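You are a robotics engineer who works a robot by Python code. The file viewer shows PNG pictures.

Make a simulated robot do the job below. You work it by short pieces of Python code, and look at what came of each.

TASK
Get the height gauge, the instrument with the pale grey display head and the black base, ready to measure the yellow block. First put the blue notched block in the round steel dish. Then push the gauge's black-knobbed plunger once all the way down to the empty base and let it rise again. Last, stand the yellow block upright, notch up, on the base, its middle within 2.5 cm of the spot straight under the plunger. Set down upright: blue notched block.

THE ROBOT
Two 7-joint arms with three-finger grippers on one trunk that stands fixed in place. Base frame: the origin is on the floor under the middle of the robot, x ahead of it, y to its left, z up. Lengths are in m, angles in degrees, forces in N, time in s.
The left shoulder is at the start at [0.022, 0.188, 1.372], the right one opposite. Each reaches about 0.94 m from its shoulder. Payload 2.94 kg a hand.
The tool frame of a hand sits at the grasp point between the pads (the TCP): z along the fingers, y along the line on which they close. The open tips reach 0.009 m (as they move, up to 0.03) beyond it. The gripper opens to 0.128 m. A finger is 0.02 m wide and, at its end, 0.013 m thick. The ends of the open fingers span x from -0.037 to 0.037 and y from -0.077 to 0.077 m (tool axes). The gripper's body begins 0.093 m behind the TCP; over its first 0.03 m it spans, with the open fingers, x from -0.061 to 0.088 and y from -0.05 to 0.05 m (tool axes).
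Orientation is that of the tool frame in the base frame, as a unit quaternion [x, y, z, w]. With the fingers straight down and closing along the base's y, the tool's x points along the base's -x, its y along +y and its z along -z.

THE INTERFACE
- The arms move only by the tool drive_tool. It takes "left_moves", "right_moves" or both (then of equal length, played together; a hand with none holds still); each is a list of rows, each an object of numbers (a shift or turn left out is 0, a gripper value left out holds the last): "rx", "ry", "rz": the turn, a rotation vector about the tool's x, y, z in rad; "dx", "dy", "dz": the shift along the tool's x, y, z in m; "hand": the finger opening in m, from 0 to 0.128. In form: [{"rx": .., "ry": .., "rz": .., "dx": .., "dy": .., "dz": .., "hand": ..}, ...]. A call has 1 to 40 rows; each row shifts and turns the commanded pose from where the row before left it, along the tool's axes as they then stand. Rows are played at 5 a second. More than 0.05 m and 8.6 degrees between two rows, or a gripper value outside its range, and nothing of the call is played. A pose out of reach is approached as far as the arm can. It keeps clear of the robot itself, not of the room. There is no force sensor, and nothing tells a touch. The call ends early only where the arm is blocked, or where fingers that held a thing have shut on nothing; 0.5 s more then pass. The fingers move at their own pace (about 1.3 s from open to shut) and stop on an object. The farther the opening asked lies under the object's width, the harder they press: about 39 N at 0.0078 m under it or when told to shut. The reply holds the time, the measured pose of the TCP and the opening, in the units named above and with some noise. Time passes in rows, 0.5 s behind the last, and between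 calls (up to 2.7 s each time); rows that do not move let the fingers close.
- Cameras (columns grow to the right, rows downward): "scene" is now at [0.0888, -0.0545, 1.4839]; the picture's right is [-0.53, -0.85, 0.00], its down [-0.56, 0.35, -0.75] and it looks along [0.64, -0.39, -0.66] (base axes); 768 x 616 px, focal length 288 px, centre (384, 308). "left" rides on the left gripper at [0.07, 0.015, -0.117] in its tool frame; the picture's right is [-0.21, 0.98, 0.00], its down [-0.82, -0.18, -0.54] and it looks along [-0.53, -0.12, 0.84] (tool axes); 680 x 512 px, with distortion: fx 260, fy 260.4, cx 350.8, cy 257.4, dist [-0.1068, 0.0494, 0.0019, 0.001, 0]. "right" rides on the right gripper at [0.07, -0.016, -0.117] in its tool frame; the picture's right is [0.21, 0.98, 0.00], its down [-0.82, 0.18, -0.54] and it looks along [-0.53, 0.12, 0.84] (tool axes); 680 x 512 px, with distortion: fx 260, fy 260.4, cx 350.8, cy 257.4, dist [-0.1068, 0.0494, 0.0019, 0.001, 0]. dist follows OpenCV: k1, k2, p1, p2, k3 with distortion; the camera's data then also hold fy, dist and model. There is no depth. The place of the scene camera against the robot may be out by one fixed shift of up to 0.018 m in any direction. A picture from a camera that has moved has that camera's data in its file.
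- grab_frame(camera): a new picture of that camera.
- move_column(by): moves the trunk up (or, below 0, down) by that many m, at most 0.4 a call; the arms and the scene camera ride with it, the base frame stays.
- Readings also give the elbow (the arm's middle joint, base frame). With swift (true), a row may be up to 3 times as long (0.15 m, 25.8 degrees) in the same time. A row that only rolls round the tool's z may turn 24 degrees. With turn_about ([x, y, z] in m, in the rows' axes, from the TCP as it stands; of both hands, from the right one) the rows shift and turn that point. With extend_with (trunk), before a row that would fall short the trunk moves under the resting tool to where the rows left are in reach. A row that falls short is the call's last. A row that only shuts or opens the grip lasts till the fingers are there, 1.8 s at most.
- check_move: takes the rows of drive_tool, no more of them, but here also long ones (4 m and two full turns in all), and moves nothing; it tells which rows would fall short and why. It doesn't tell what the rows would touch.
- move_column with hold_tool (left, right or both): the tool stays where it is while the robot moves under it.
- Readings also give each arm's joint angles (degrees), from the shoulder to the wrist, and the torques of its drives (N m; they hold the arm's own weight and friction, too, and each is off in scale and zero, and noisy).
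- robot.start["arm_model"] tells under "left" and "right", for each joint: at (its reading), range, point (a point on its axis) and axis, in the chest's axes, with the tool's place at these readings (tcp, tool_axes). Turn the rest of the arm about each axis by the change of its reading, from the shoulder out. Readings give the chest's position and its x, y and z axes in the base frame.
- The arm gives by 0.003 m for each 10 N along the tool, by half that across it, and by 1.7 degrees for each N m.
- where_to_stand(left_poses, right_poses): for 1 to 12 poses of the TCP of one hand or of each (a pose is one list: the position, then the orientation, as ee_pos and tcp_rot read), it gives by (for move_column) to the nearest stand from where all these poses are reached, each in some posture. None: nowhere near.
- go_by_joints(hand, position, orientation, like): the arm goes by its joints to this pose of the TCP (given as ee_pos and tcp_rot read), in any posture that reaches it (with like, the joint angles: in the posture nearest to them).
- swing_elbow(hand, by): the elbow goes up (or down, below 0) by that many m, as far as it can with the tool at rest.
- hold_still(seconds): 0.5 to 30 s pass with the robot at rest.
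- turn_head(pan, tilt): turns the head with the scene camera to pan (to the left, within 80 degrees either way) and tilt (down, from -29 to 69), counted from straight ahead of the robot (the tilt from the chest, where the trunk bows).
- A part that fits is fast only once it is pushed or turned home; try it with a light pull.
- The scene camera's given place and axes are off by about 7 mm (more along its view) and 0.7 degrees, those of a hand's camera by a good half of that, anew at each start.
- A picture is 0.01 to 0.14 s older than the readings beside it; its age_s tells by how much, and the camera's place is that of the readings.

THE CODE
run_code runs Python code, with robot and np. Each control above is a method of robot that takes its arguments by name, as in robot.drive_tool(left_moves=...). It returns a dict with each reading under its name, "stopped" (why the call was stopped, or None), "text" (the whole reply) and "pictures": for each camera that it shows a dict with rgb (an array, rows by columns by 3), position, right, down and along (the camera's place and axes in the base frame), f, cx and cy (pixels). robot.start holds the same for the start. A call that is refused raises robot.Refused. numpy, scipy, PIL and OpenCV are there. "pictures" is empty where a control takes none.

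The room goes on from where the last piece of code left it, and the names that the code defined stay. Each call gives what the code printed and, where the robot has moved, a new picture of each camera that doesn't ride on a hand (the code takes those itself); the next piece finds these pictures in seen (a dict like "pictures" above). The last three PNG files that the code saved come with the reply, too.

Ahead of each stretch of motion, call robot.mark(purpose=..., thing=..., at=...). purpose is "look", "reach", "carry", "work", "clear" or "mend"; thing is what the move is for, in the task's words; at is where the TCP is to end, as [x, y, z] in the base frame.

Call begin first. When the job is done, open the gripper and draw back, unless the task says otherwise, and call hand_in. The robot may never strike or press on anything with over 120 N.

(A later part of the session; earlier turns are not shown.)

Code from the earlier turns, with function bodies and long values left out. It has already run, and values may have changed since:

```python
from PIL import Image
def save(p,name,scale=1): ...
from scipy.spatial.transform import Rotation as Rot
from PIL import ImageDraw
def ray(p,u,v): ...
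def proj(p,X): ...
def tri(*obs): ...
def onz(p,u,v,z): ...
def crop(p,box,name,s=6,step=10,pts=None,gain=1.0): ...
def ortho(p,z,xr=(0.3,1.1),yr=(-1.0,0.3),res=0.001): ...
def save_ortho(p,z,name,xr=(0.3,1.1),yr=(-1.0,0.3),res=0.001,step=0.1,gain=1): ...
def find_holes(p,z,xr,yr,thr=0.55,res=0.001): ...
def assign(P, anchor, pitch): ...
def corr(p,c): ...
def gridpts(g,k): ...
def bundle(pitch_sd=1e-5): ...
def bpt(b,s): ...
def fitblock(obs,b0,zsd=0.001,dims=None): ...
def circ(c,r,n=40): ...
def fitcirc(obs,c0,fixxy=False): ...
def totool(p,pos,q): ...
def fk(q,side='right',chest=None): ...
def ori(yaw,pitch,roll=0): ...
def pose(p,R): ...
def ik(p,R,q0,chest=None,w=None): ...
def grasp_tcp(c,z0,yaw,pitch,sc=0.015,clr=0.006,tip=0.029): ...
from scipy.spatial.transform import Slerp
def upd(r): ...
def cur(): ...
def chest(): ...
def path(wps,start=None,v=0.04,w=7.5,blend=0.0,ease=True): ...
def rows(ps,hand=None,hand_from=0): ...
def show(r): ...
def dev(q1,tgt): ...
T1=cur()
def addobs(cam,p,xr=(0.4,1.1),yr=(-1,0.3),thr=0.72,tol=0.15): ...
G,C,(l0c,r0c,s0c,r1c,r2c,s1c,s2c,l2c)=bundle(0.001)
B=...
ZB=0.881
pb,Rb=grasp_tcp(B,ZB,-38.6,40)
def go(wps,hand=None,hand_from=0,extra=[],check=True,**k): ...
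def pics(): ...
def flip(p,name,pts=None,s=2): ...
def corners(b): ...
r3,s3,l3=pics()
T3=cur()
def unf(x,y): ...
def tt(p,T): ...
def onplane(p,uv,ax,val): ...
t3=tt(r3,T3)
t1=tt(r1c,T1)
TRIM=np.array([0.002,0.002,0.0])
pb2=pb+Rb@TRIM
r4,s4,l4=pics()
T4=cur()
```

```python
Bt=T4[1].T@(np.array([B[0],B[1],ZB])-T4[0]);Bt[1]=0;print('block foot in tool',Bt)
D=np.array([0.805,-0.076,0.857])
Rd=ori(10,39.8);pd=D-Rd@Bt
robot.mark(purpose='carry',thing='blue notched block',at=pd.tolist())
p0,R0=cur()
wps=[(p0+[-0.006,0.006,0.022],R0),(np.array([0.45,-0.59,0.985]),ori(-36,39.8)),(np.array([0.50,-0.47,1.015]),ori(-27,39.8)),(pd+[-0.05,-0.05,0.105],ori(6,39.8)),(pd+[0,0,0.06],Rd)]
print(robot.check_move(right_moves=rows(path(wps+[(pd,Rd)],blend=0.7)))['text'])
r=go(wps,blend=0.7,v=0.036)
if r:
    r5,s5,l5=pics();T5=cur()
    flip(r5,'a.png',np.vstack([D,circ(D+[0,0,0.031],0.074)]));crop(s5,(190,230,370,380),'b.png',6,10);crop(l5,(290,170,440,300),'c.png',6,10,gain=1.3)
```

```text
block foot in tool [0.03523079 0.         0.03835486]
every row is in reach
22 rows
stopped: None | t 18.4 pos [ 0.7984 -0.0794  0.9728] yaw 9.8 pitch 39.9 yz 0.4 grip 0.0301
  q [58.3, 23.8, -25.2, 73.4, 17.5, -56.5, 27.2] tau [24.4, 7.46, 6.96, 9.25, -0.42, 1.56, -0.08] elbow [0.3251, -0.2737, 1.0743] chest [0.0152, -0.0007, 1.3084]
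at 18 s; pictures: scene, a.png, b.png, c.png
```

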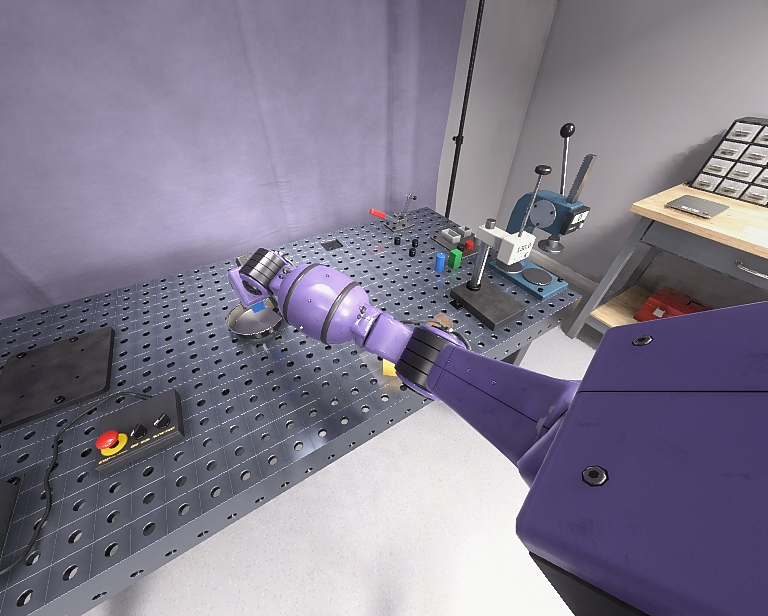

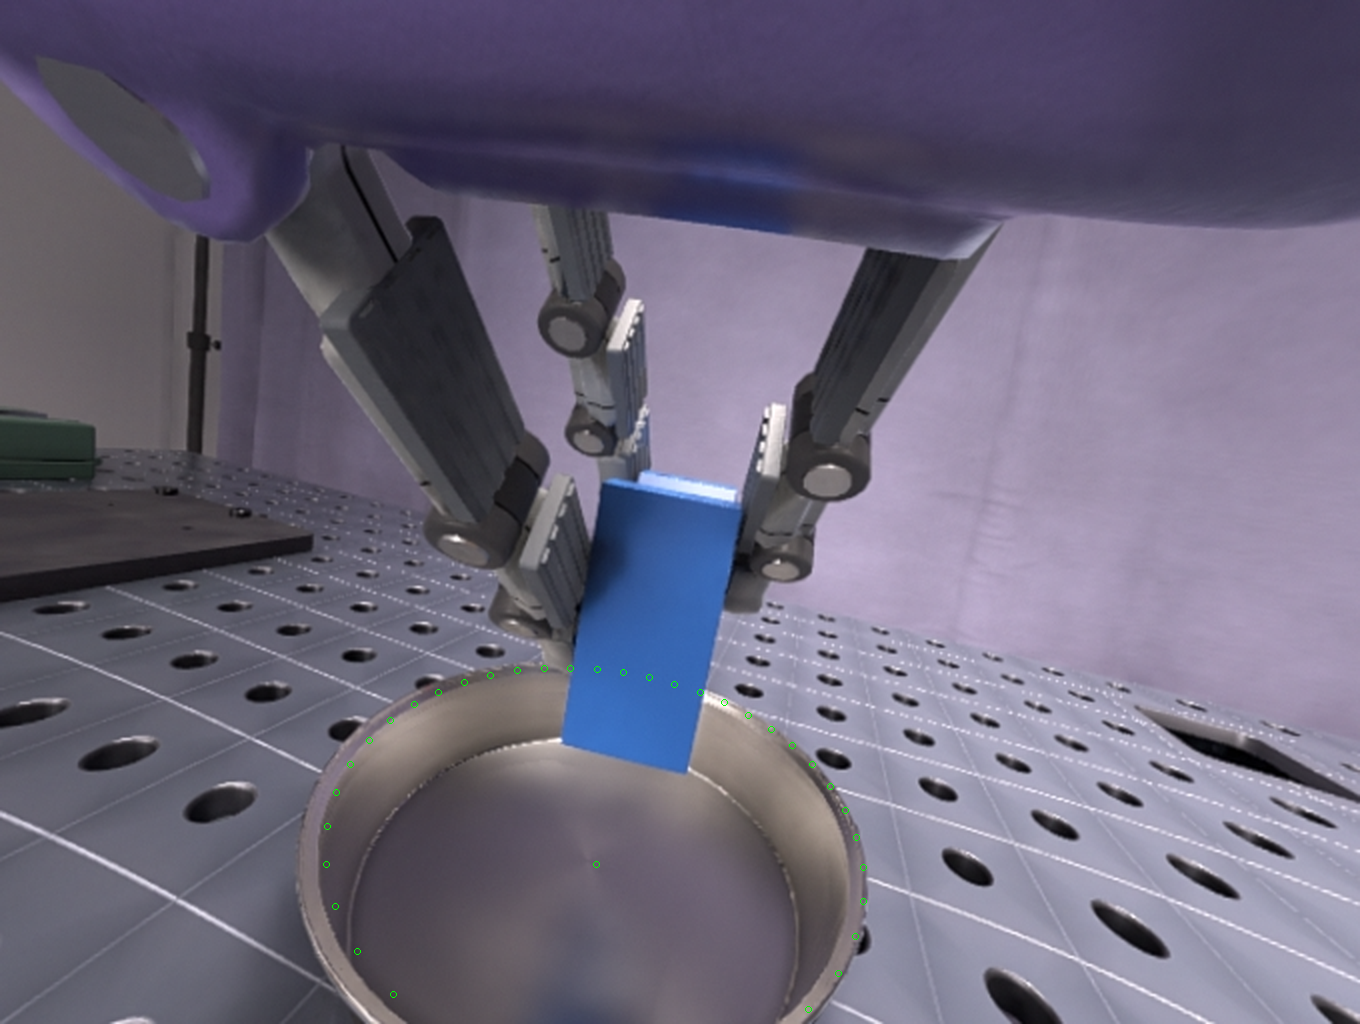

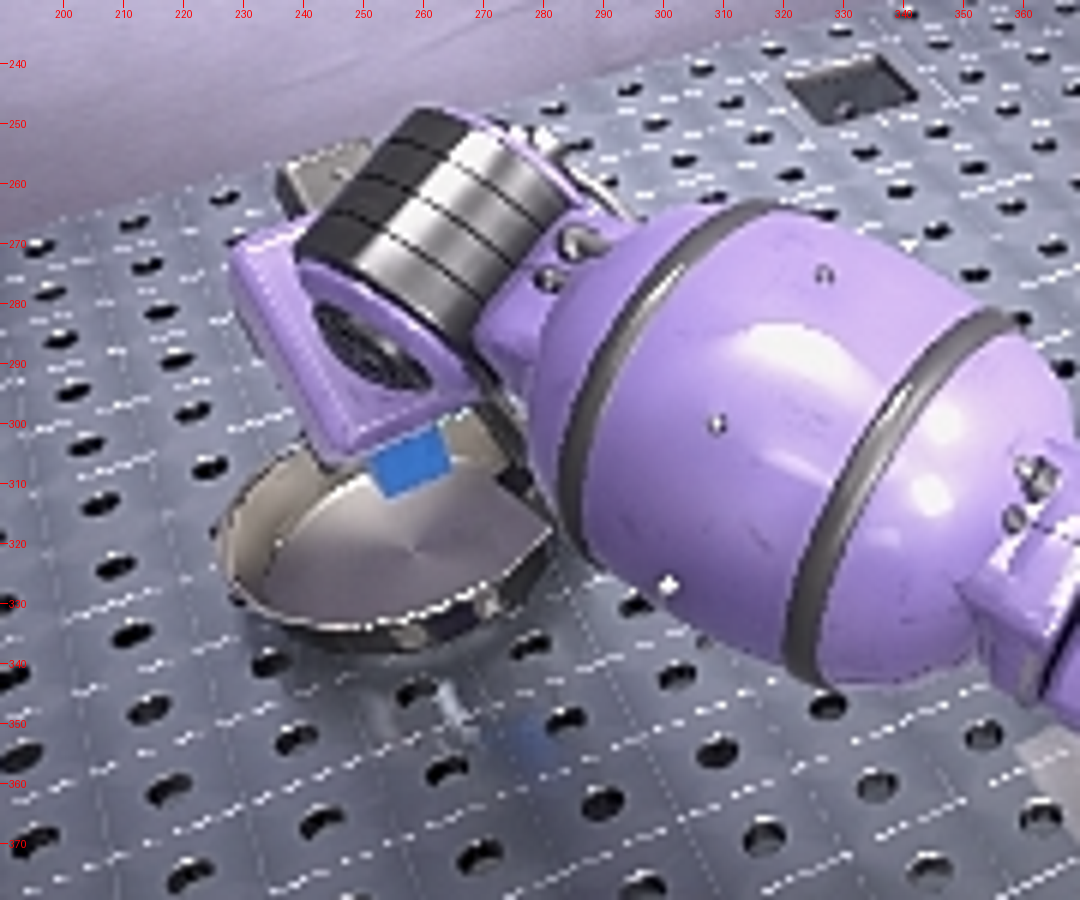

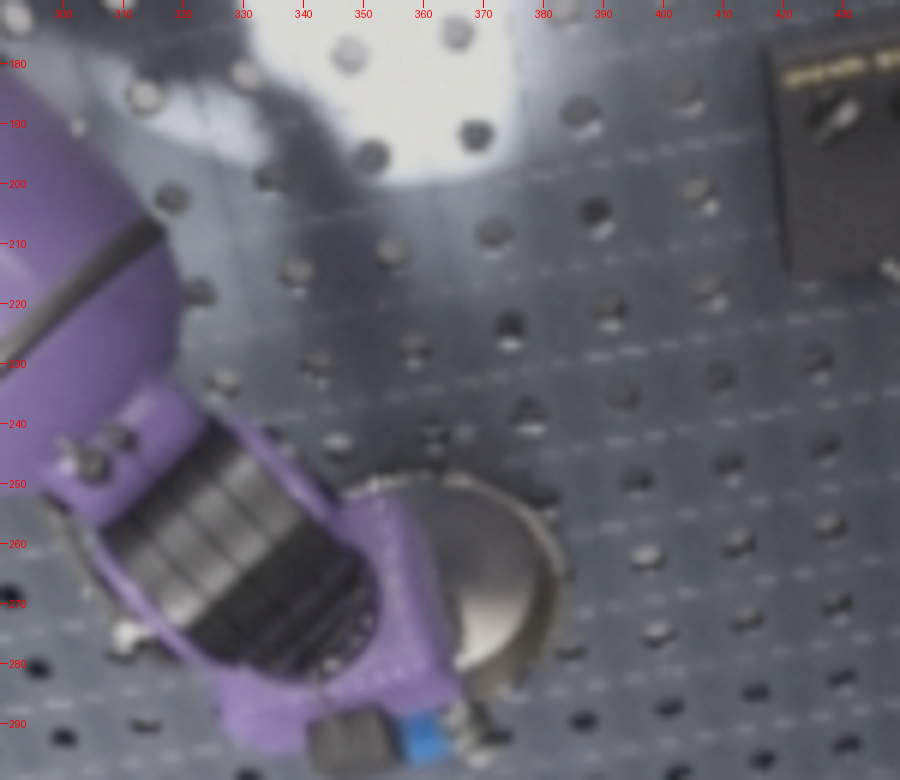

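```python
r5raw=robot.grab_frame(camera='right')['pictures']['right']
addobs('right',r5raw,(0.72,1.0),(-0.35,0.2),0.65)
G,C,cams=bundle(0.001);l0c,r0c,s0c,r1c,r2c,s1c,s2c,l2c,r5c=cams
fl=[(347,930),(356,872),(385,820),(440,774),(500,750),(545,742),(720,785),(765,835),(790,890),(797,950),(790,1000)]
ob=[(r5c,*unf(*a)) for a in fl]
fitcirc(ob+[(l0c,341.5,249),(l0c,345,256),(l0c,351,261),(l0c,359,263),(l0c,367,261),(l0c,373.5,256),(l0c,376.7,247),(r0c,385,285),(r0c,392,287),(r0c,400,286.3),(r0c,408,281),(r0c,413,273),(s0c,235,322),(s0c,241,315.5),(s0c,252,309),(s0c,264,307),(s0c,273,308.5)],[0.805,-0.075,0.857,0.067])
print(tri((r5c,*unf(591,853)),(l0c,359.3,247.5),(r0c,396.3,273.6),(s0c,258.3,321),(s5,258.5,321)))
for z in(0.853,0.857,0.861): print(z,onz(r5c,*unf(591,853),z),onz(l0c,359.3,247.5,z),onz(r0c,396.3,273.6,z),onz(s0c,258.3,321,z))
a=r5raw['rgb'][::-1,::-1][380:480,240:350].astype(float);a=(a-a.min())/(a.max()-a.min())
st=np.mean([robot.grab_frame(camera='right')['pictures']['right']['rgb'][::-1,::-1][400:460,260:330].mean(2) for i in range(6)],0)
st=(st-st.min())/(st.max()-st.min());Image.fromarray((st*255).astype(np.uint8)).resize((700,600),Image.BICUBIC).save('a.png')
save_ortho(r5c,G[2],'b.png',(0.7,1.0),(-0.3,0.15),0.0004,0.05)
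```

```text
right 28 24 median off mm [-5.7 -0.7]
grid [ 5.252e-01 -5.047e-01  8.497e-01 -8.000e-04  5.010e-02] sd [0.0011 0.0016 0.002  0.0016 0.0001] rms px 0.30529594353786615
left [-0.001  -0.0011 -0.0017] [-0.1   0.06  0.06]
right [ 0.0026 -0.0018  0.0041] [-0.11 -0.17 -0.41]
scene [0.012  0.0074 0.0161] [-0.63  0.31 -0.31]
[ 0.804  -0.0746  0.8592  0.0647] [ 0.7  1.4  1.3  0.1 -0.9 -0.7  2.4  0.3 -0.2  0.1  0.8 -1.2 -2.1  0.1
  1.8 -0.1 -1.7 -3.5  2.8  2.   1.7 -2.2  0.9  1.8 -1.3 -0.8 -2.  -1.6]
(array([ 0.8013, -0.0753,  0.8637]), [0.0007, 0.001, 0.0009, 0.0021, 0.0015])
0.853 [ 0.8133 -0.0721  0.853 ] [ 0.8081 -0.0754  0.853 ] [ 0.8082 -0.0705  0.853 ] [ 0.8107 -0.0758  0.853 ]
0.857 [ 0.8092 -0.0733  0.857 ] [ 0.8057 -0.0751  0.857 ] [ 0.8056 -0.072   0.857 ] [ 0.806  -0.0757  0.857 ]
0.861 [ 0.805  -0.0746  0.861 ] [ 0.8034 -0.0747  0.861 ] [ 0.8029 -0.0735  0.861 ] [ 0.8013 -0.0757  0.861 ]
at 18 s; pictures: a.png, b.png
```

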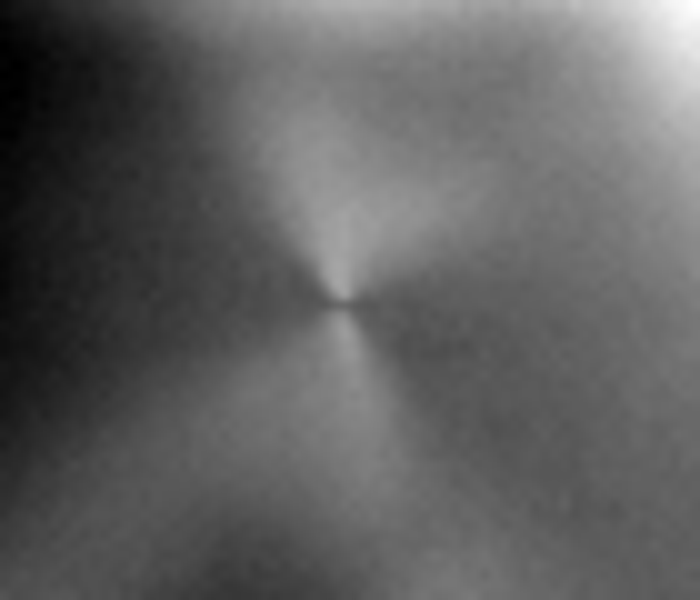

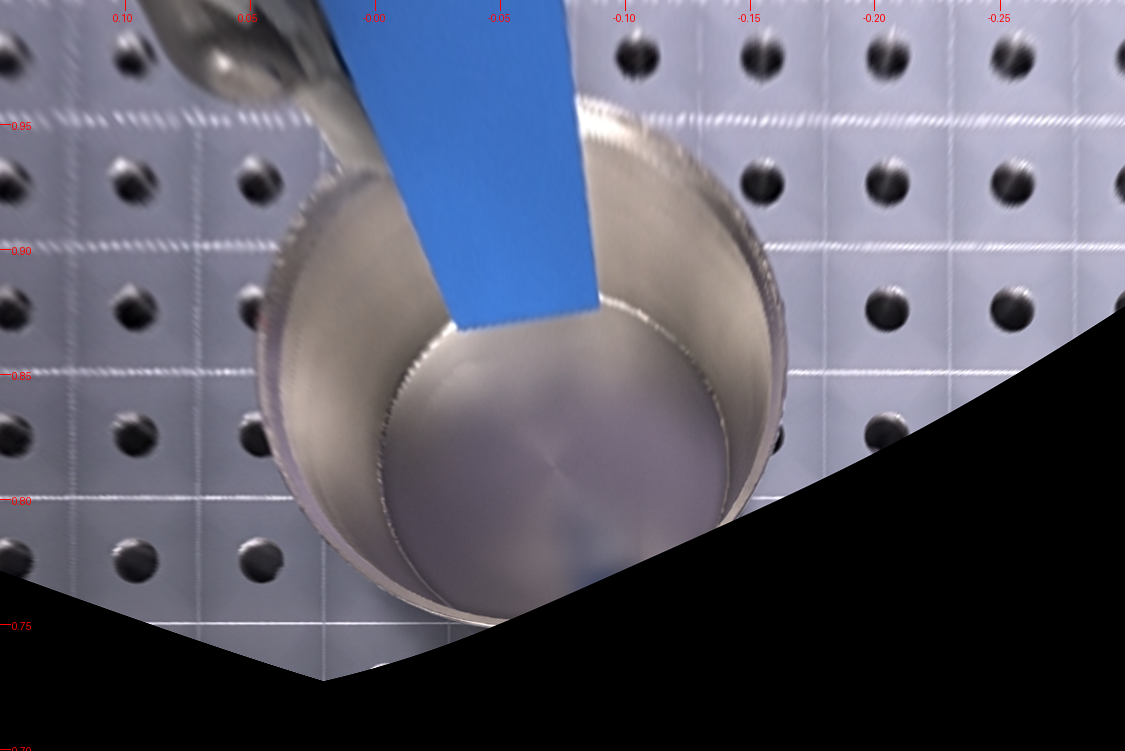

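```python
Rd=ori(10,39.7);pd=np.array([0.806,-0.0735,0])-Rd@Bt;pd[2]=0.912
robot.mark(purpose='carry',thing='blue notched block',at=pd.tolist())
p0,R0=cur()
sl=Slerp([0,1],Rot.from_matrix([R0,Rd]))
ps=[(p0+(pd-p0)*f,sl(min(1,f*1.3)).as_matrix()) for f in(0,0.2,0.48,0.72,0.87,0.95,1)]
r=upd(robot.drive_tool(right_moves=rows(ps)));show(r);print(pd)
r6,s6,l6=pics();T6=cur()
flip(r6,'a.png',circ([0.804,-0.0746,0.8592],0.0647));crop(s6,(190,230,370,380),'b.png',6,10)
```

```text
stopped: None | t 19.9 pos [ 0.8016 -0.0751  0.918 ] yaw 9.9 pitch 39.5 yz -0.1 grip 0.0301
  q [56.9, 21.0, -26.5, 65.9, 14.9, -48.3, 26.7] tau [18.51, 4.07, 3.01, 5.53, 0.48, 0.3, -0.01] elbow [0.3189, -0.2561, 1.0652] chest [0.0129, 0.0002, 1.3072]
[ 0.79910052 -0.07471657  0.912     ]
at 20 s; pictures: scene, a.png, b.png
```

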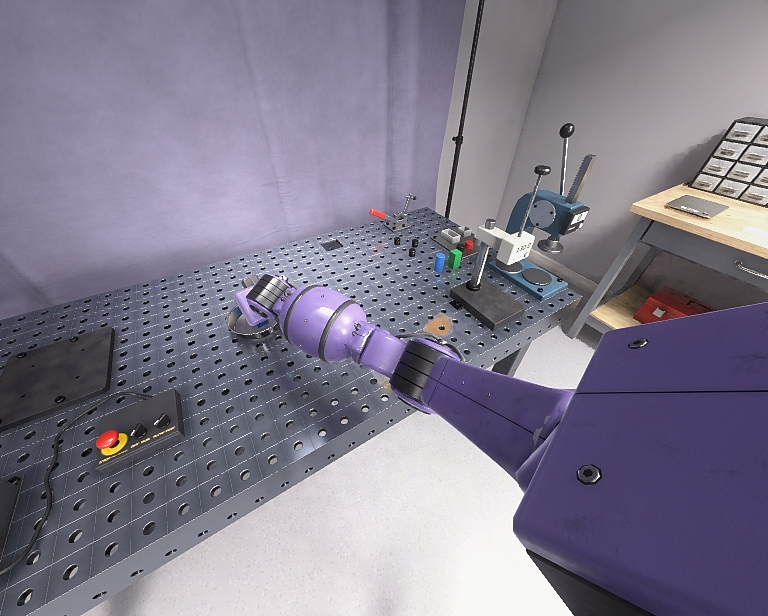

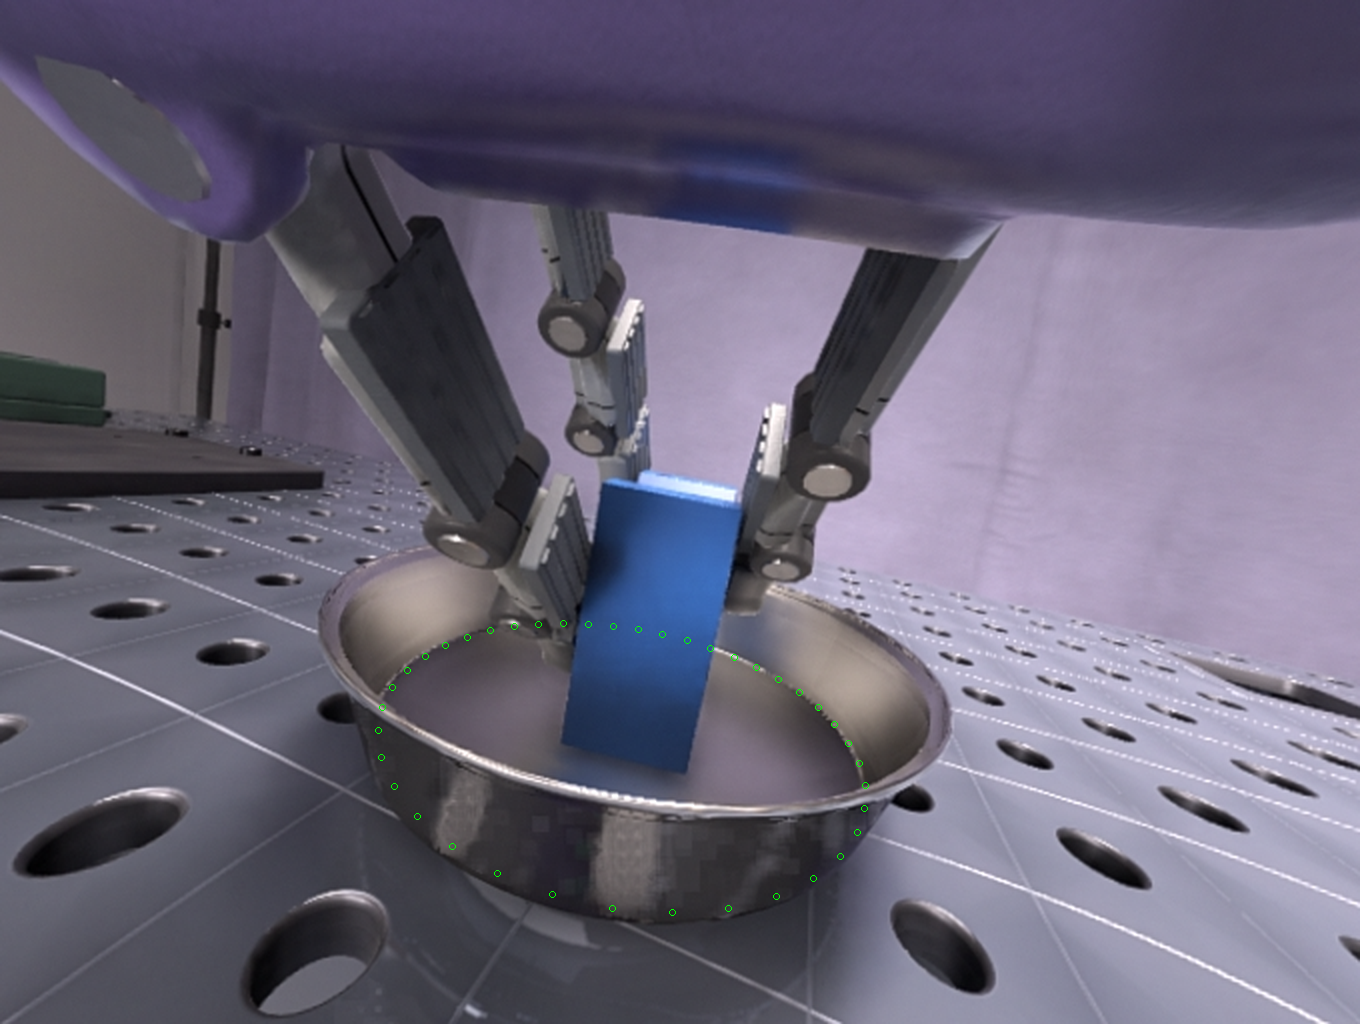

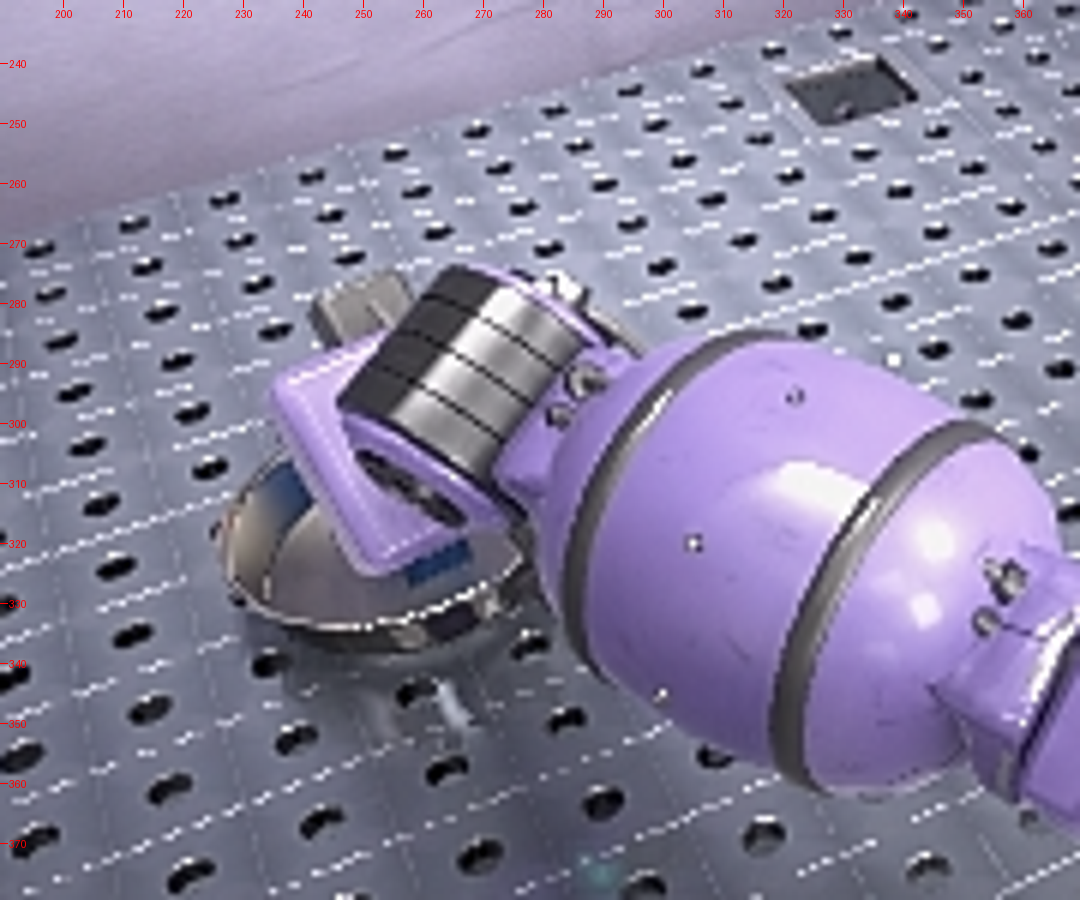

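```python
p0,R0=cur()
pe=p0+np.array([-0.06,-0.0105,0.09])
robot.mark(purpose='clear',thing='blue notched block',at=pe.tolist())
rw=rows([(p0,R0),(p0+[-0.001,0,0.002],R0)])+[{'hand':0.06}]+rows(path([(pe,R0)],v=0.03))
r=upd(robot.drive_tool(right_moves=rw));show(r);print(pe)
r7,s7,l7=pics();T7=cur()
flip(r7,'a.png');crop(s7,(440,140,600,340),'b.png',6,10)
```

```text
stopped: None | t 22.4 pos [ 0.7404 -0.0836  1.0051] yaw 9.9 pitch 39.6 yz -0.2 grip 0.0599
  q [52.5, 27.8, -24.8, 91.0, 16.9, -66.2, 30.3] tau [22.25, 7.53, 7.47, 8.21, -0.52, 1.37, -0.06] elbow [0.3014, -0.3036, 1.0577] chest [0.0149, -0.0005, 1.3074]
[ 0.7416 -0.0856  1.008 ]
at 22 s; pictures: scene, a.png, b.png
```

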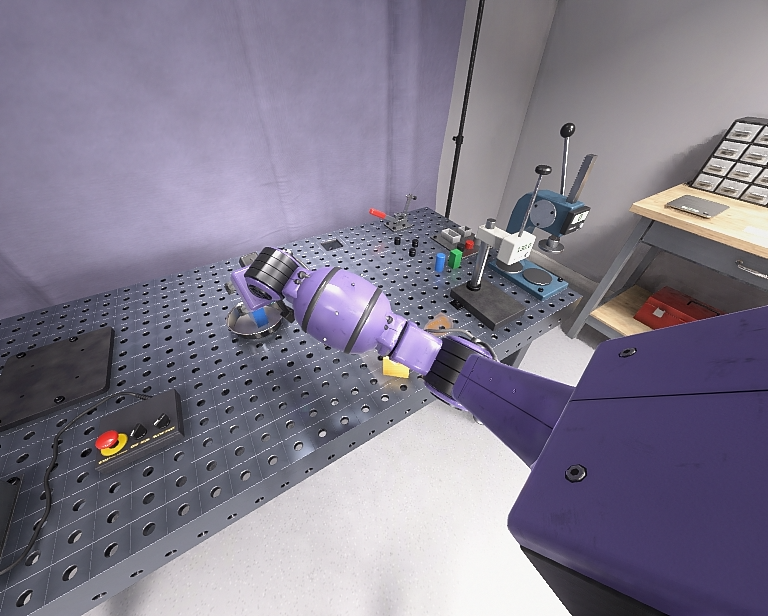

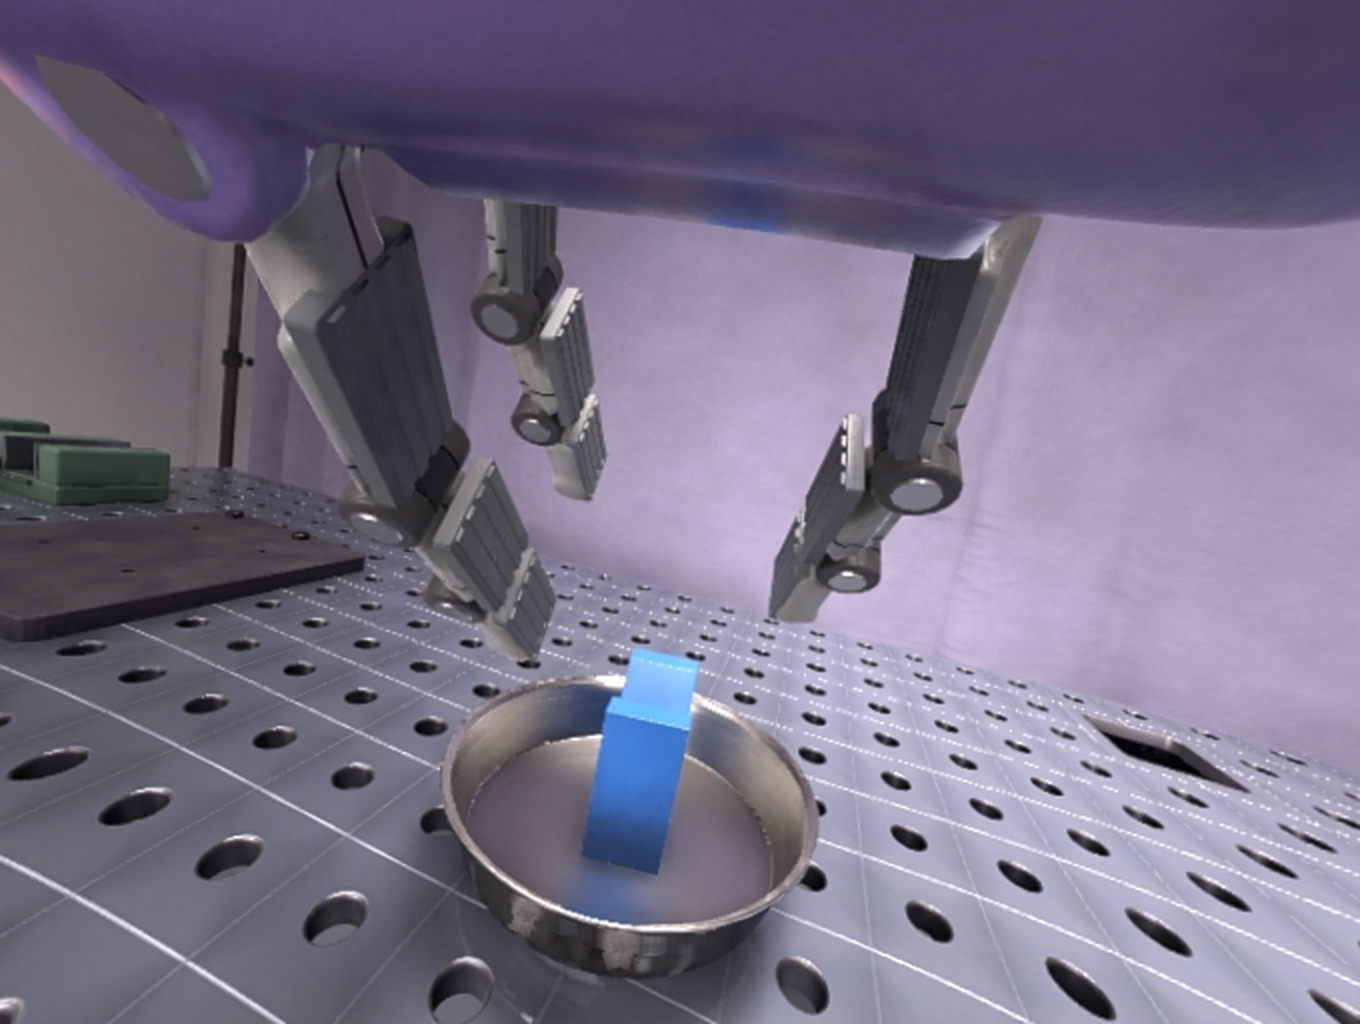

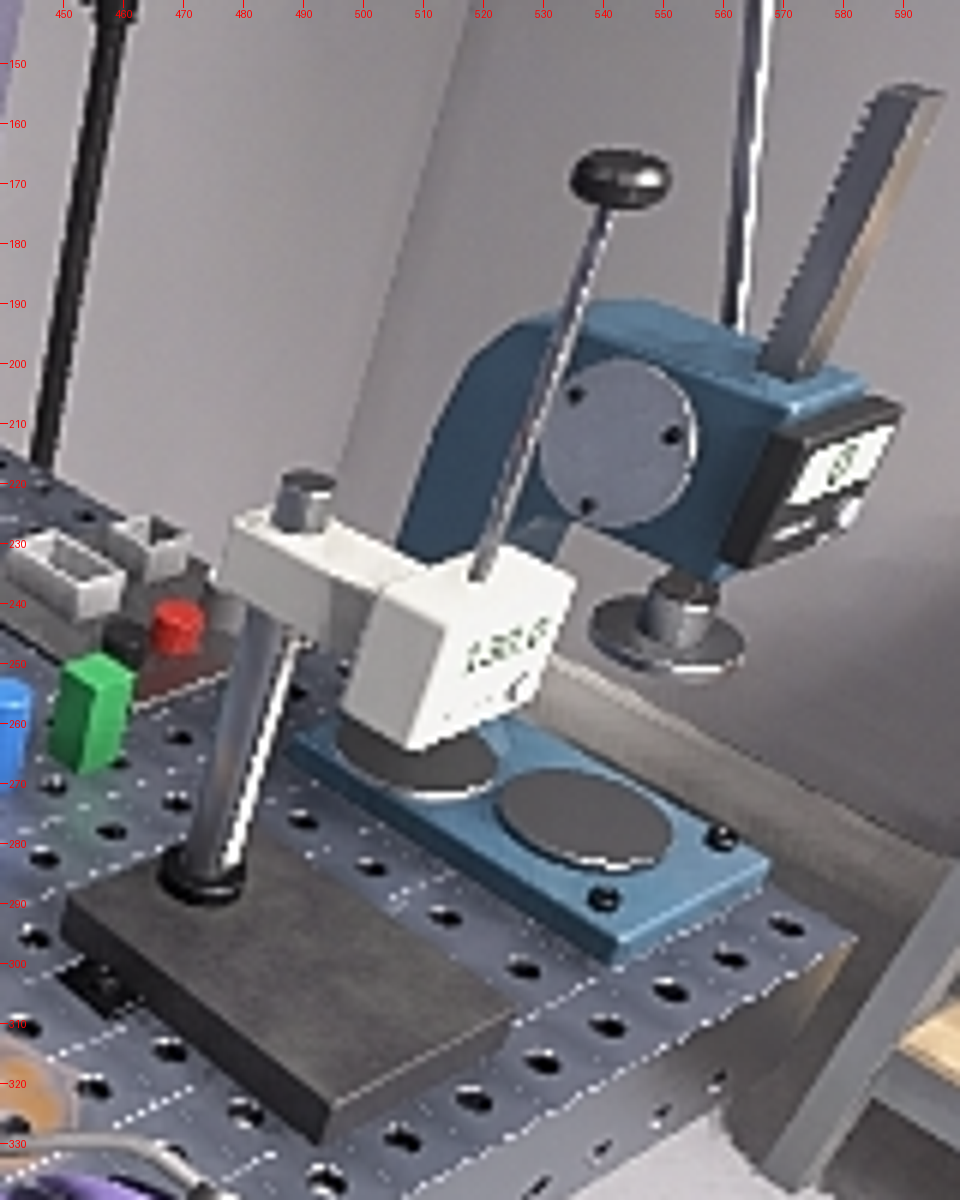

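```python
print('rod in head',tri((l0c,107,240),(r0c,194,180.5),(s1c,499.8,241.7),(s2c,519.2,235.7)))
print('knob',tri((l0c,41,276),(r0c,149,205),(s1c,518.3,181.8),(s2c,542.3,169.5),(r1c,280.7,391.5)))
AX=np.array([0.4995,-0.680]);Rk=ori(-38,3)
CT=np.array([0.037,0.011,0.010])
ph=np.r_[AX,1.256+0.025]-Rk@CT
robot.mark(purpose='reach',thing="gauge's black-knobbed plunger",at=ph.tolist())
wps=[(np.array([0.67,-0.25,1.15]),ori(-6,24)),(np.array([0.555,-0.55,1.315]),ori(-29,6)),(ph,Rk)]
print(robot.check_move(right_moves=rows(path(wps+[(ph-[0,0,0.17],Rk)],blend=1.5)))['text'])
r=go(wps,hand=0.014,hand_from=2,blend=1.5,v=0.042)
if r:
    print(ph)
    r8,s8,l8=pics();T8=cur()
    flip(r8,'a.png',np.vstack([circ(np.r_[AX,1.248],0.017,16),[np.r_[AX,z] for z in(1.23,1.21,1.281)]]));crop(s8,(470,80,700,300),'b.png',4,10);crop(l8,(0,170,200,350),'c.png',5,10,gain=1.3)
```

```text
rod in head (array([ 0.5004, -0.6813,  1.0948]), [0.0014, 0.0013, 0.0007, 0.0012])
knob (array([ 0.4998, -0.681 ,  1.2463]), [0.0016, 0.0002, 0.001, 0.0009, 0.001])
every row is in reach
20 rows
stopped: None | t 26.9 pos [ 0.4875 -0.6863  1.3162] yaw -37.6 pitch 3.2 yz 0.2 grip 0.0143
  q [8.2, 55.2, 46.1, 114.2, 18.7, -56.8, 31.5] tau [7.2, 20.39, 8.08, 5.54, -0.86, 1.71, 0.02] elbow [0.0468, -0.508, 1.1084] chest [0.0135, 0.0001, 1.3088]
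[ 0.48638434 -0.68371213  1.31847265]
at 27 s; pictures: scene, a.png, b.png, c.png
```

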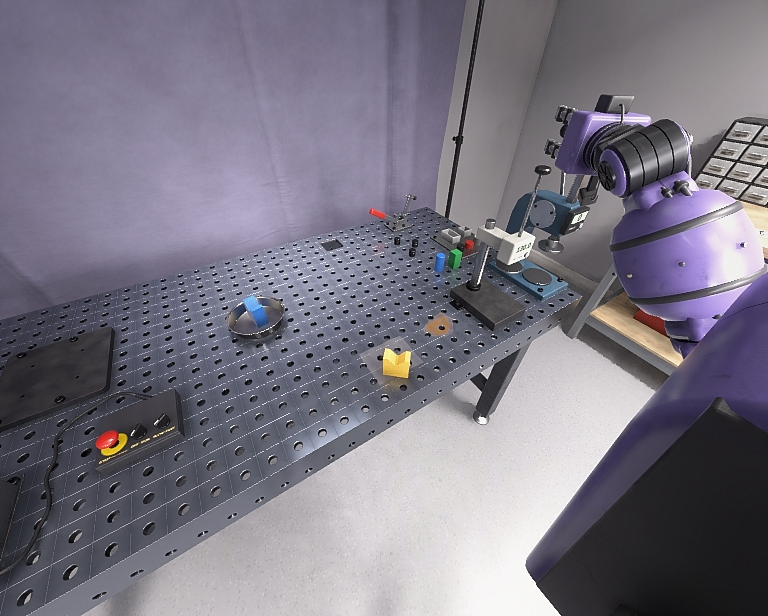

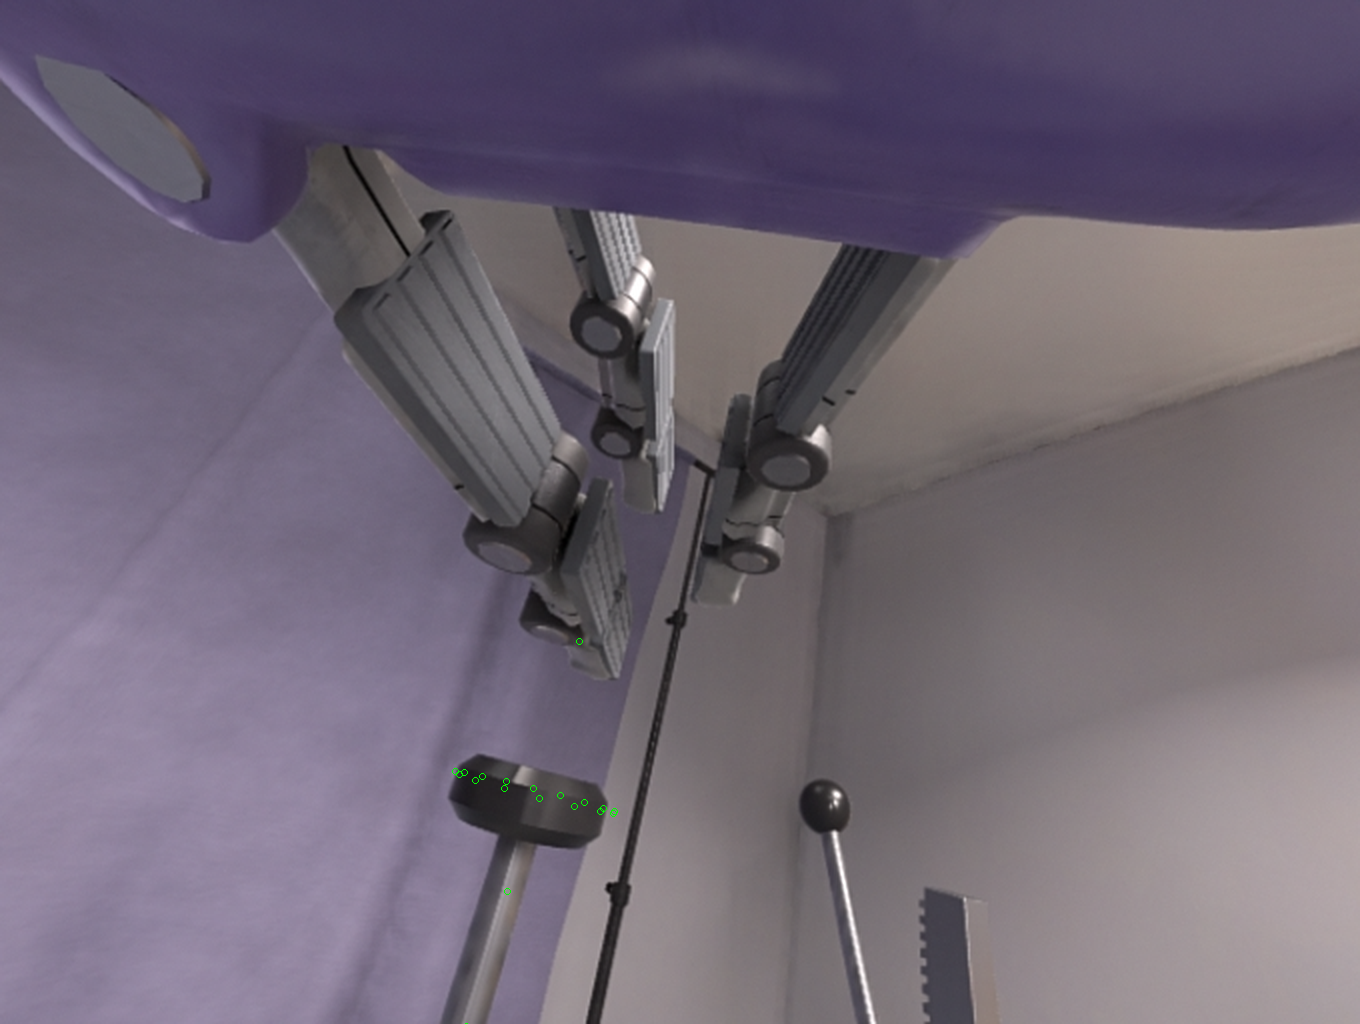

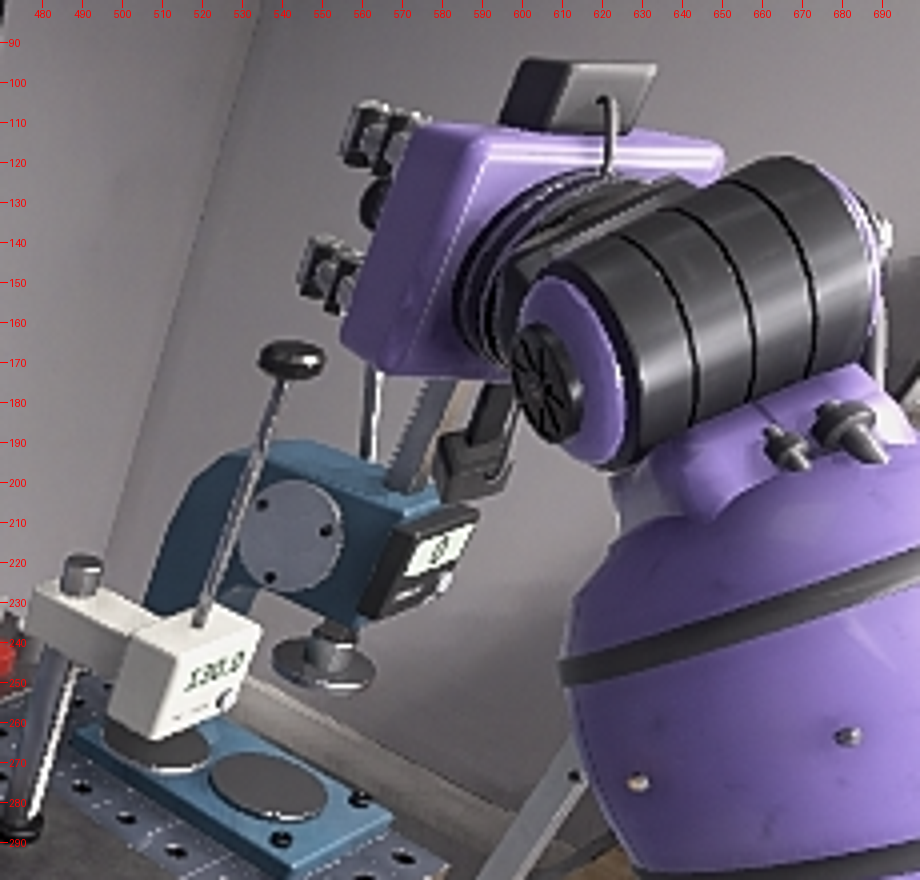

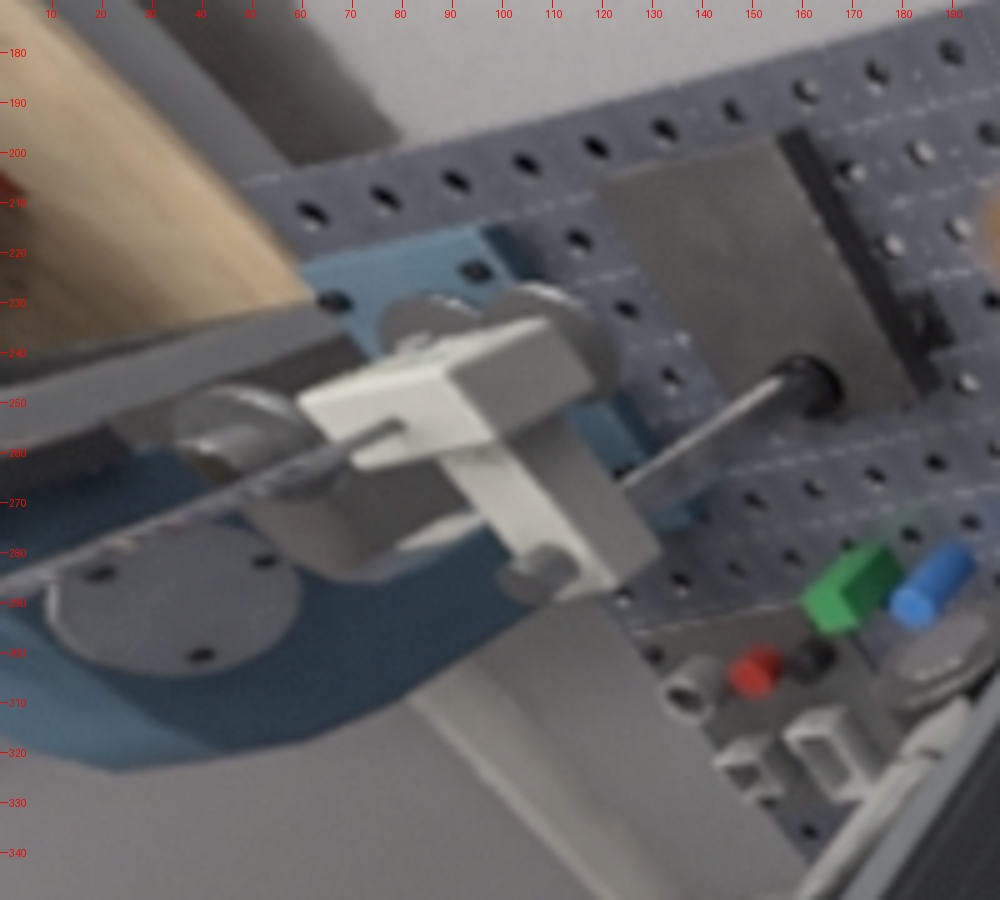

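```python
p0,R0=cur()
sh=R0@np.array([0,0.001,-0.002]);sh[2]=0
dz=[0,0.012,0.022,0.030,0.043,0.061,0.081,0.101,0.119,0.134,0.145,0.152,0.156,0.159]
robot.mark(purpose='work',thing="gauge's black-knobbed plunger",at=(p0+sh-[0,0,dz[-1]]).tolist())
ps=[(p0+sh*min(1,d/0.02)-[0,0,d],R0) for d in dz]
r=upd(robot.drive_tool(right_moves=rows(ps)));show(r);print(ps[-1][0])
r9,s9,l9=pics();T9=cur()
flip(r9,'a.png');crop(s9,(430,160,630,350),'b.png',5,10);crop(l9,(0,170,200,350),'c.png',5,10,gain=1.3)
```

```text
stopped: None | t 29.8 pos [ 0.4861 -0.6852  1.16  ] yaw -37.6 pitch 2.5 yz 0.2 grip 0.0143
  q [4.8, 37.3, 39.7, 110.8, 5.3, -38.2, 31.1] tau [3.49, 14.41, 3.95, 5.41, 0.07, 0.07, -0.13] elbow [0.0133, -0.4335, 1.0222] chest [0.0142, 0.0003, 1.3083]
[ 0.48652659 -0.68429014  1.1572    ]
at 30 s; pictures: scene, a.png, b.png, c.png
```

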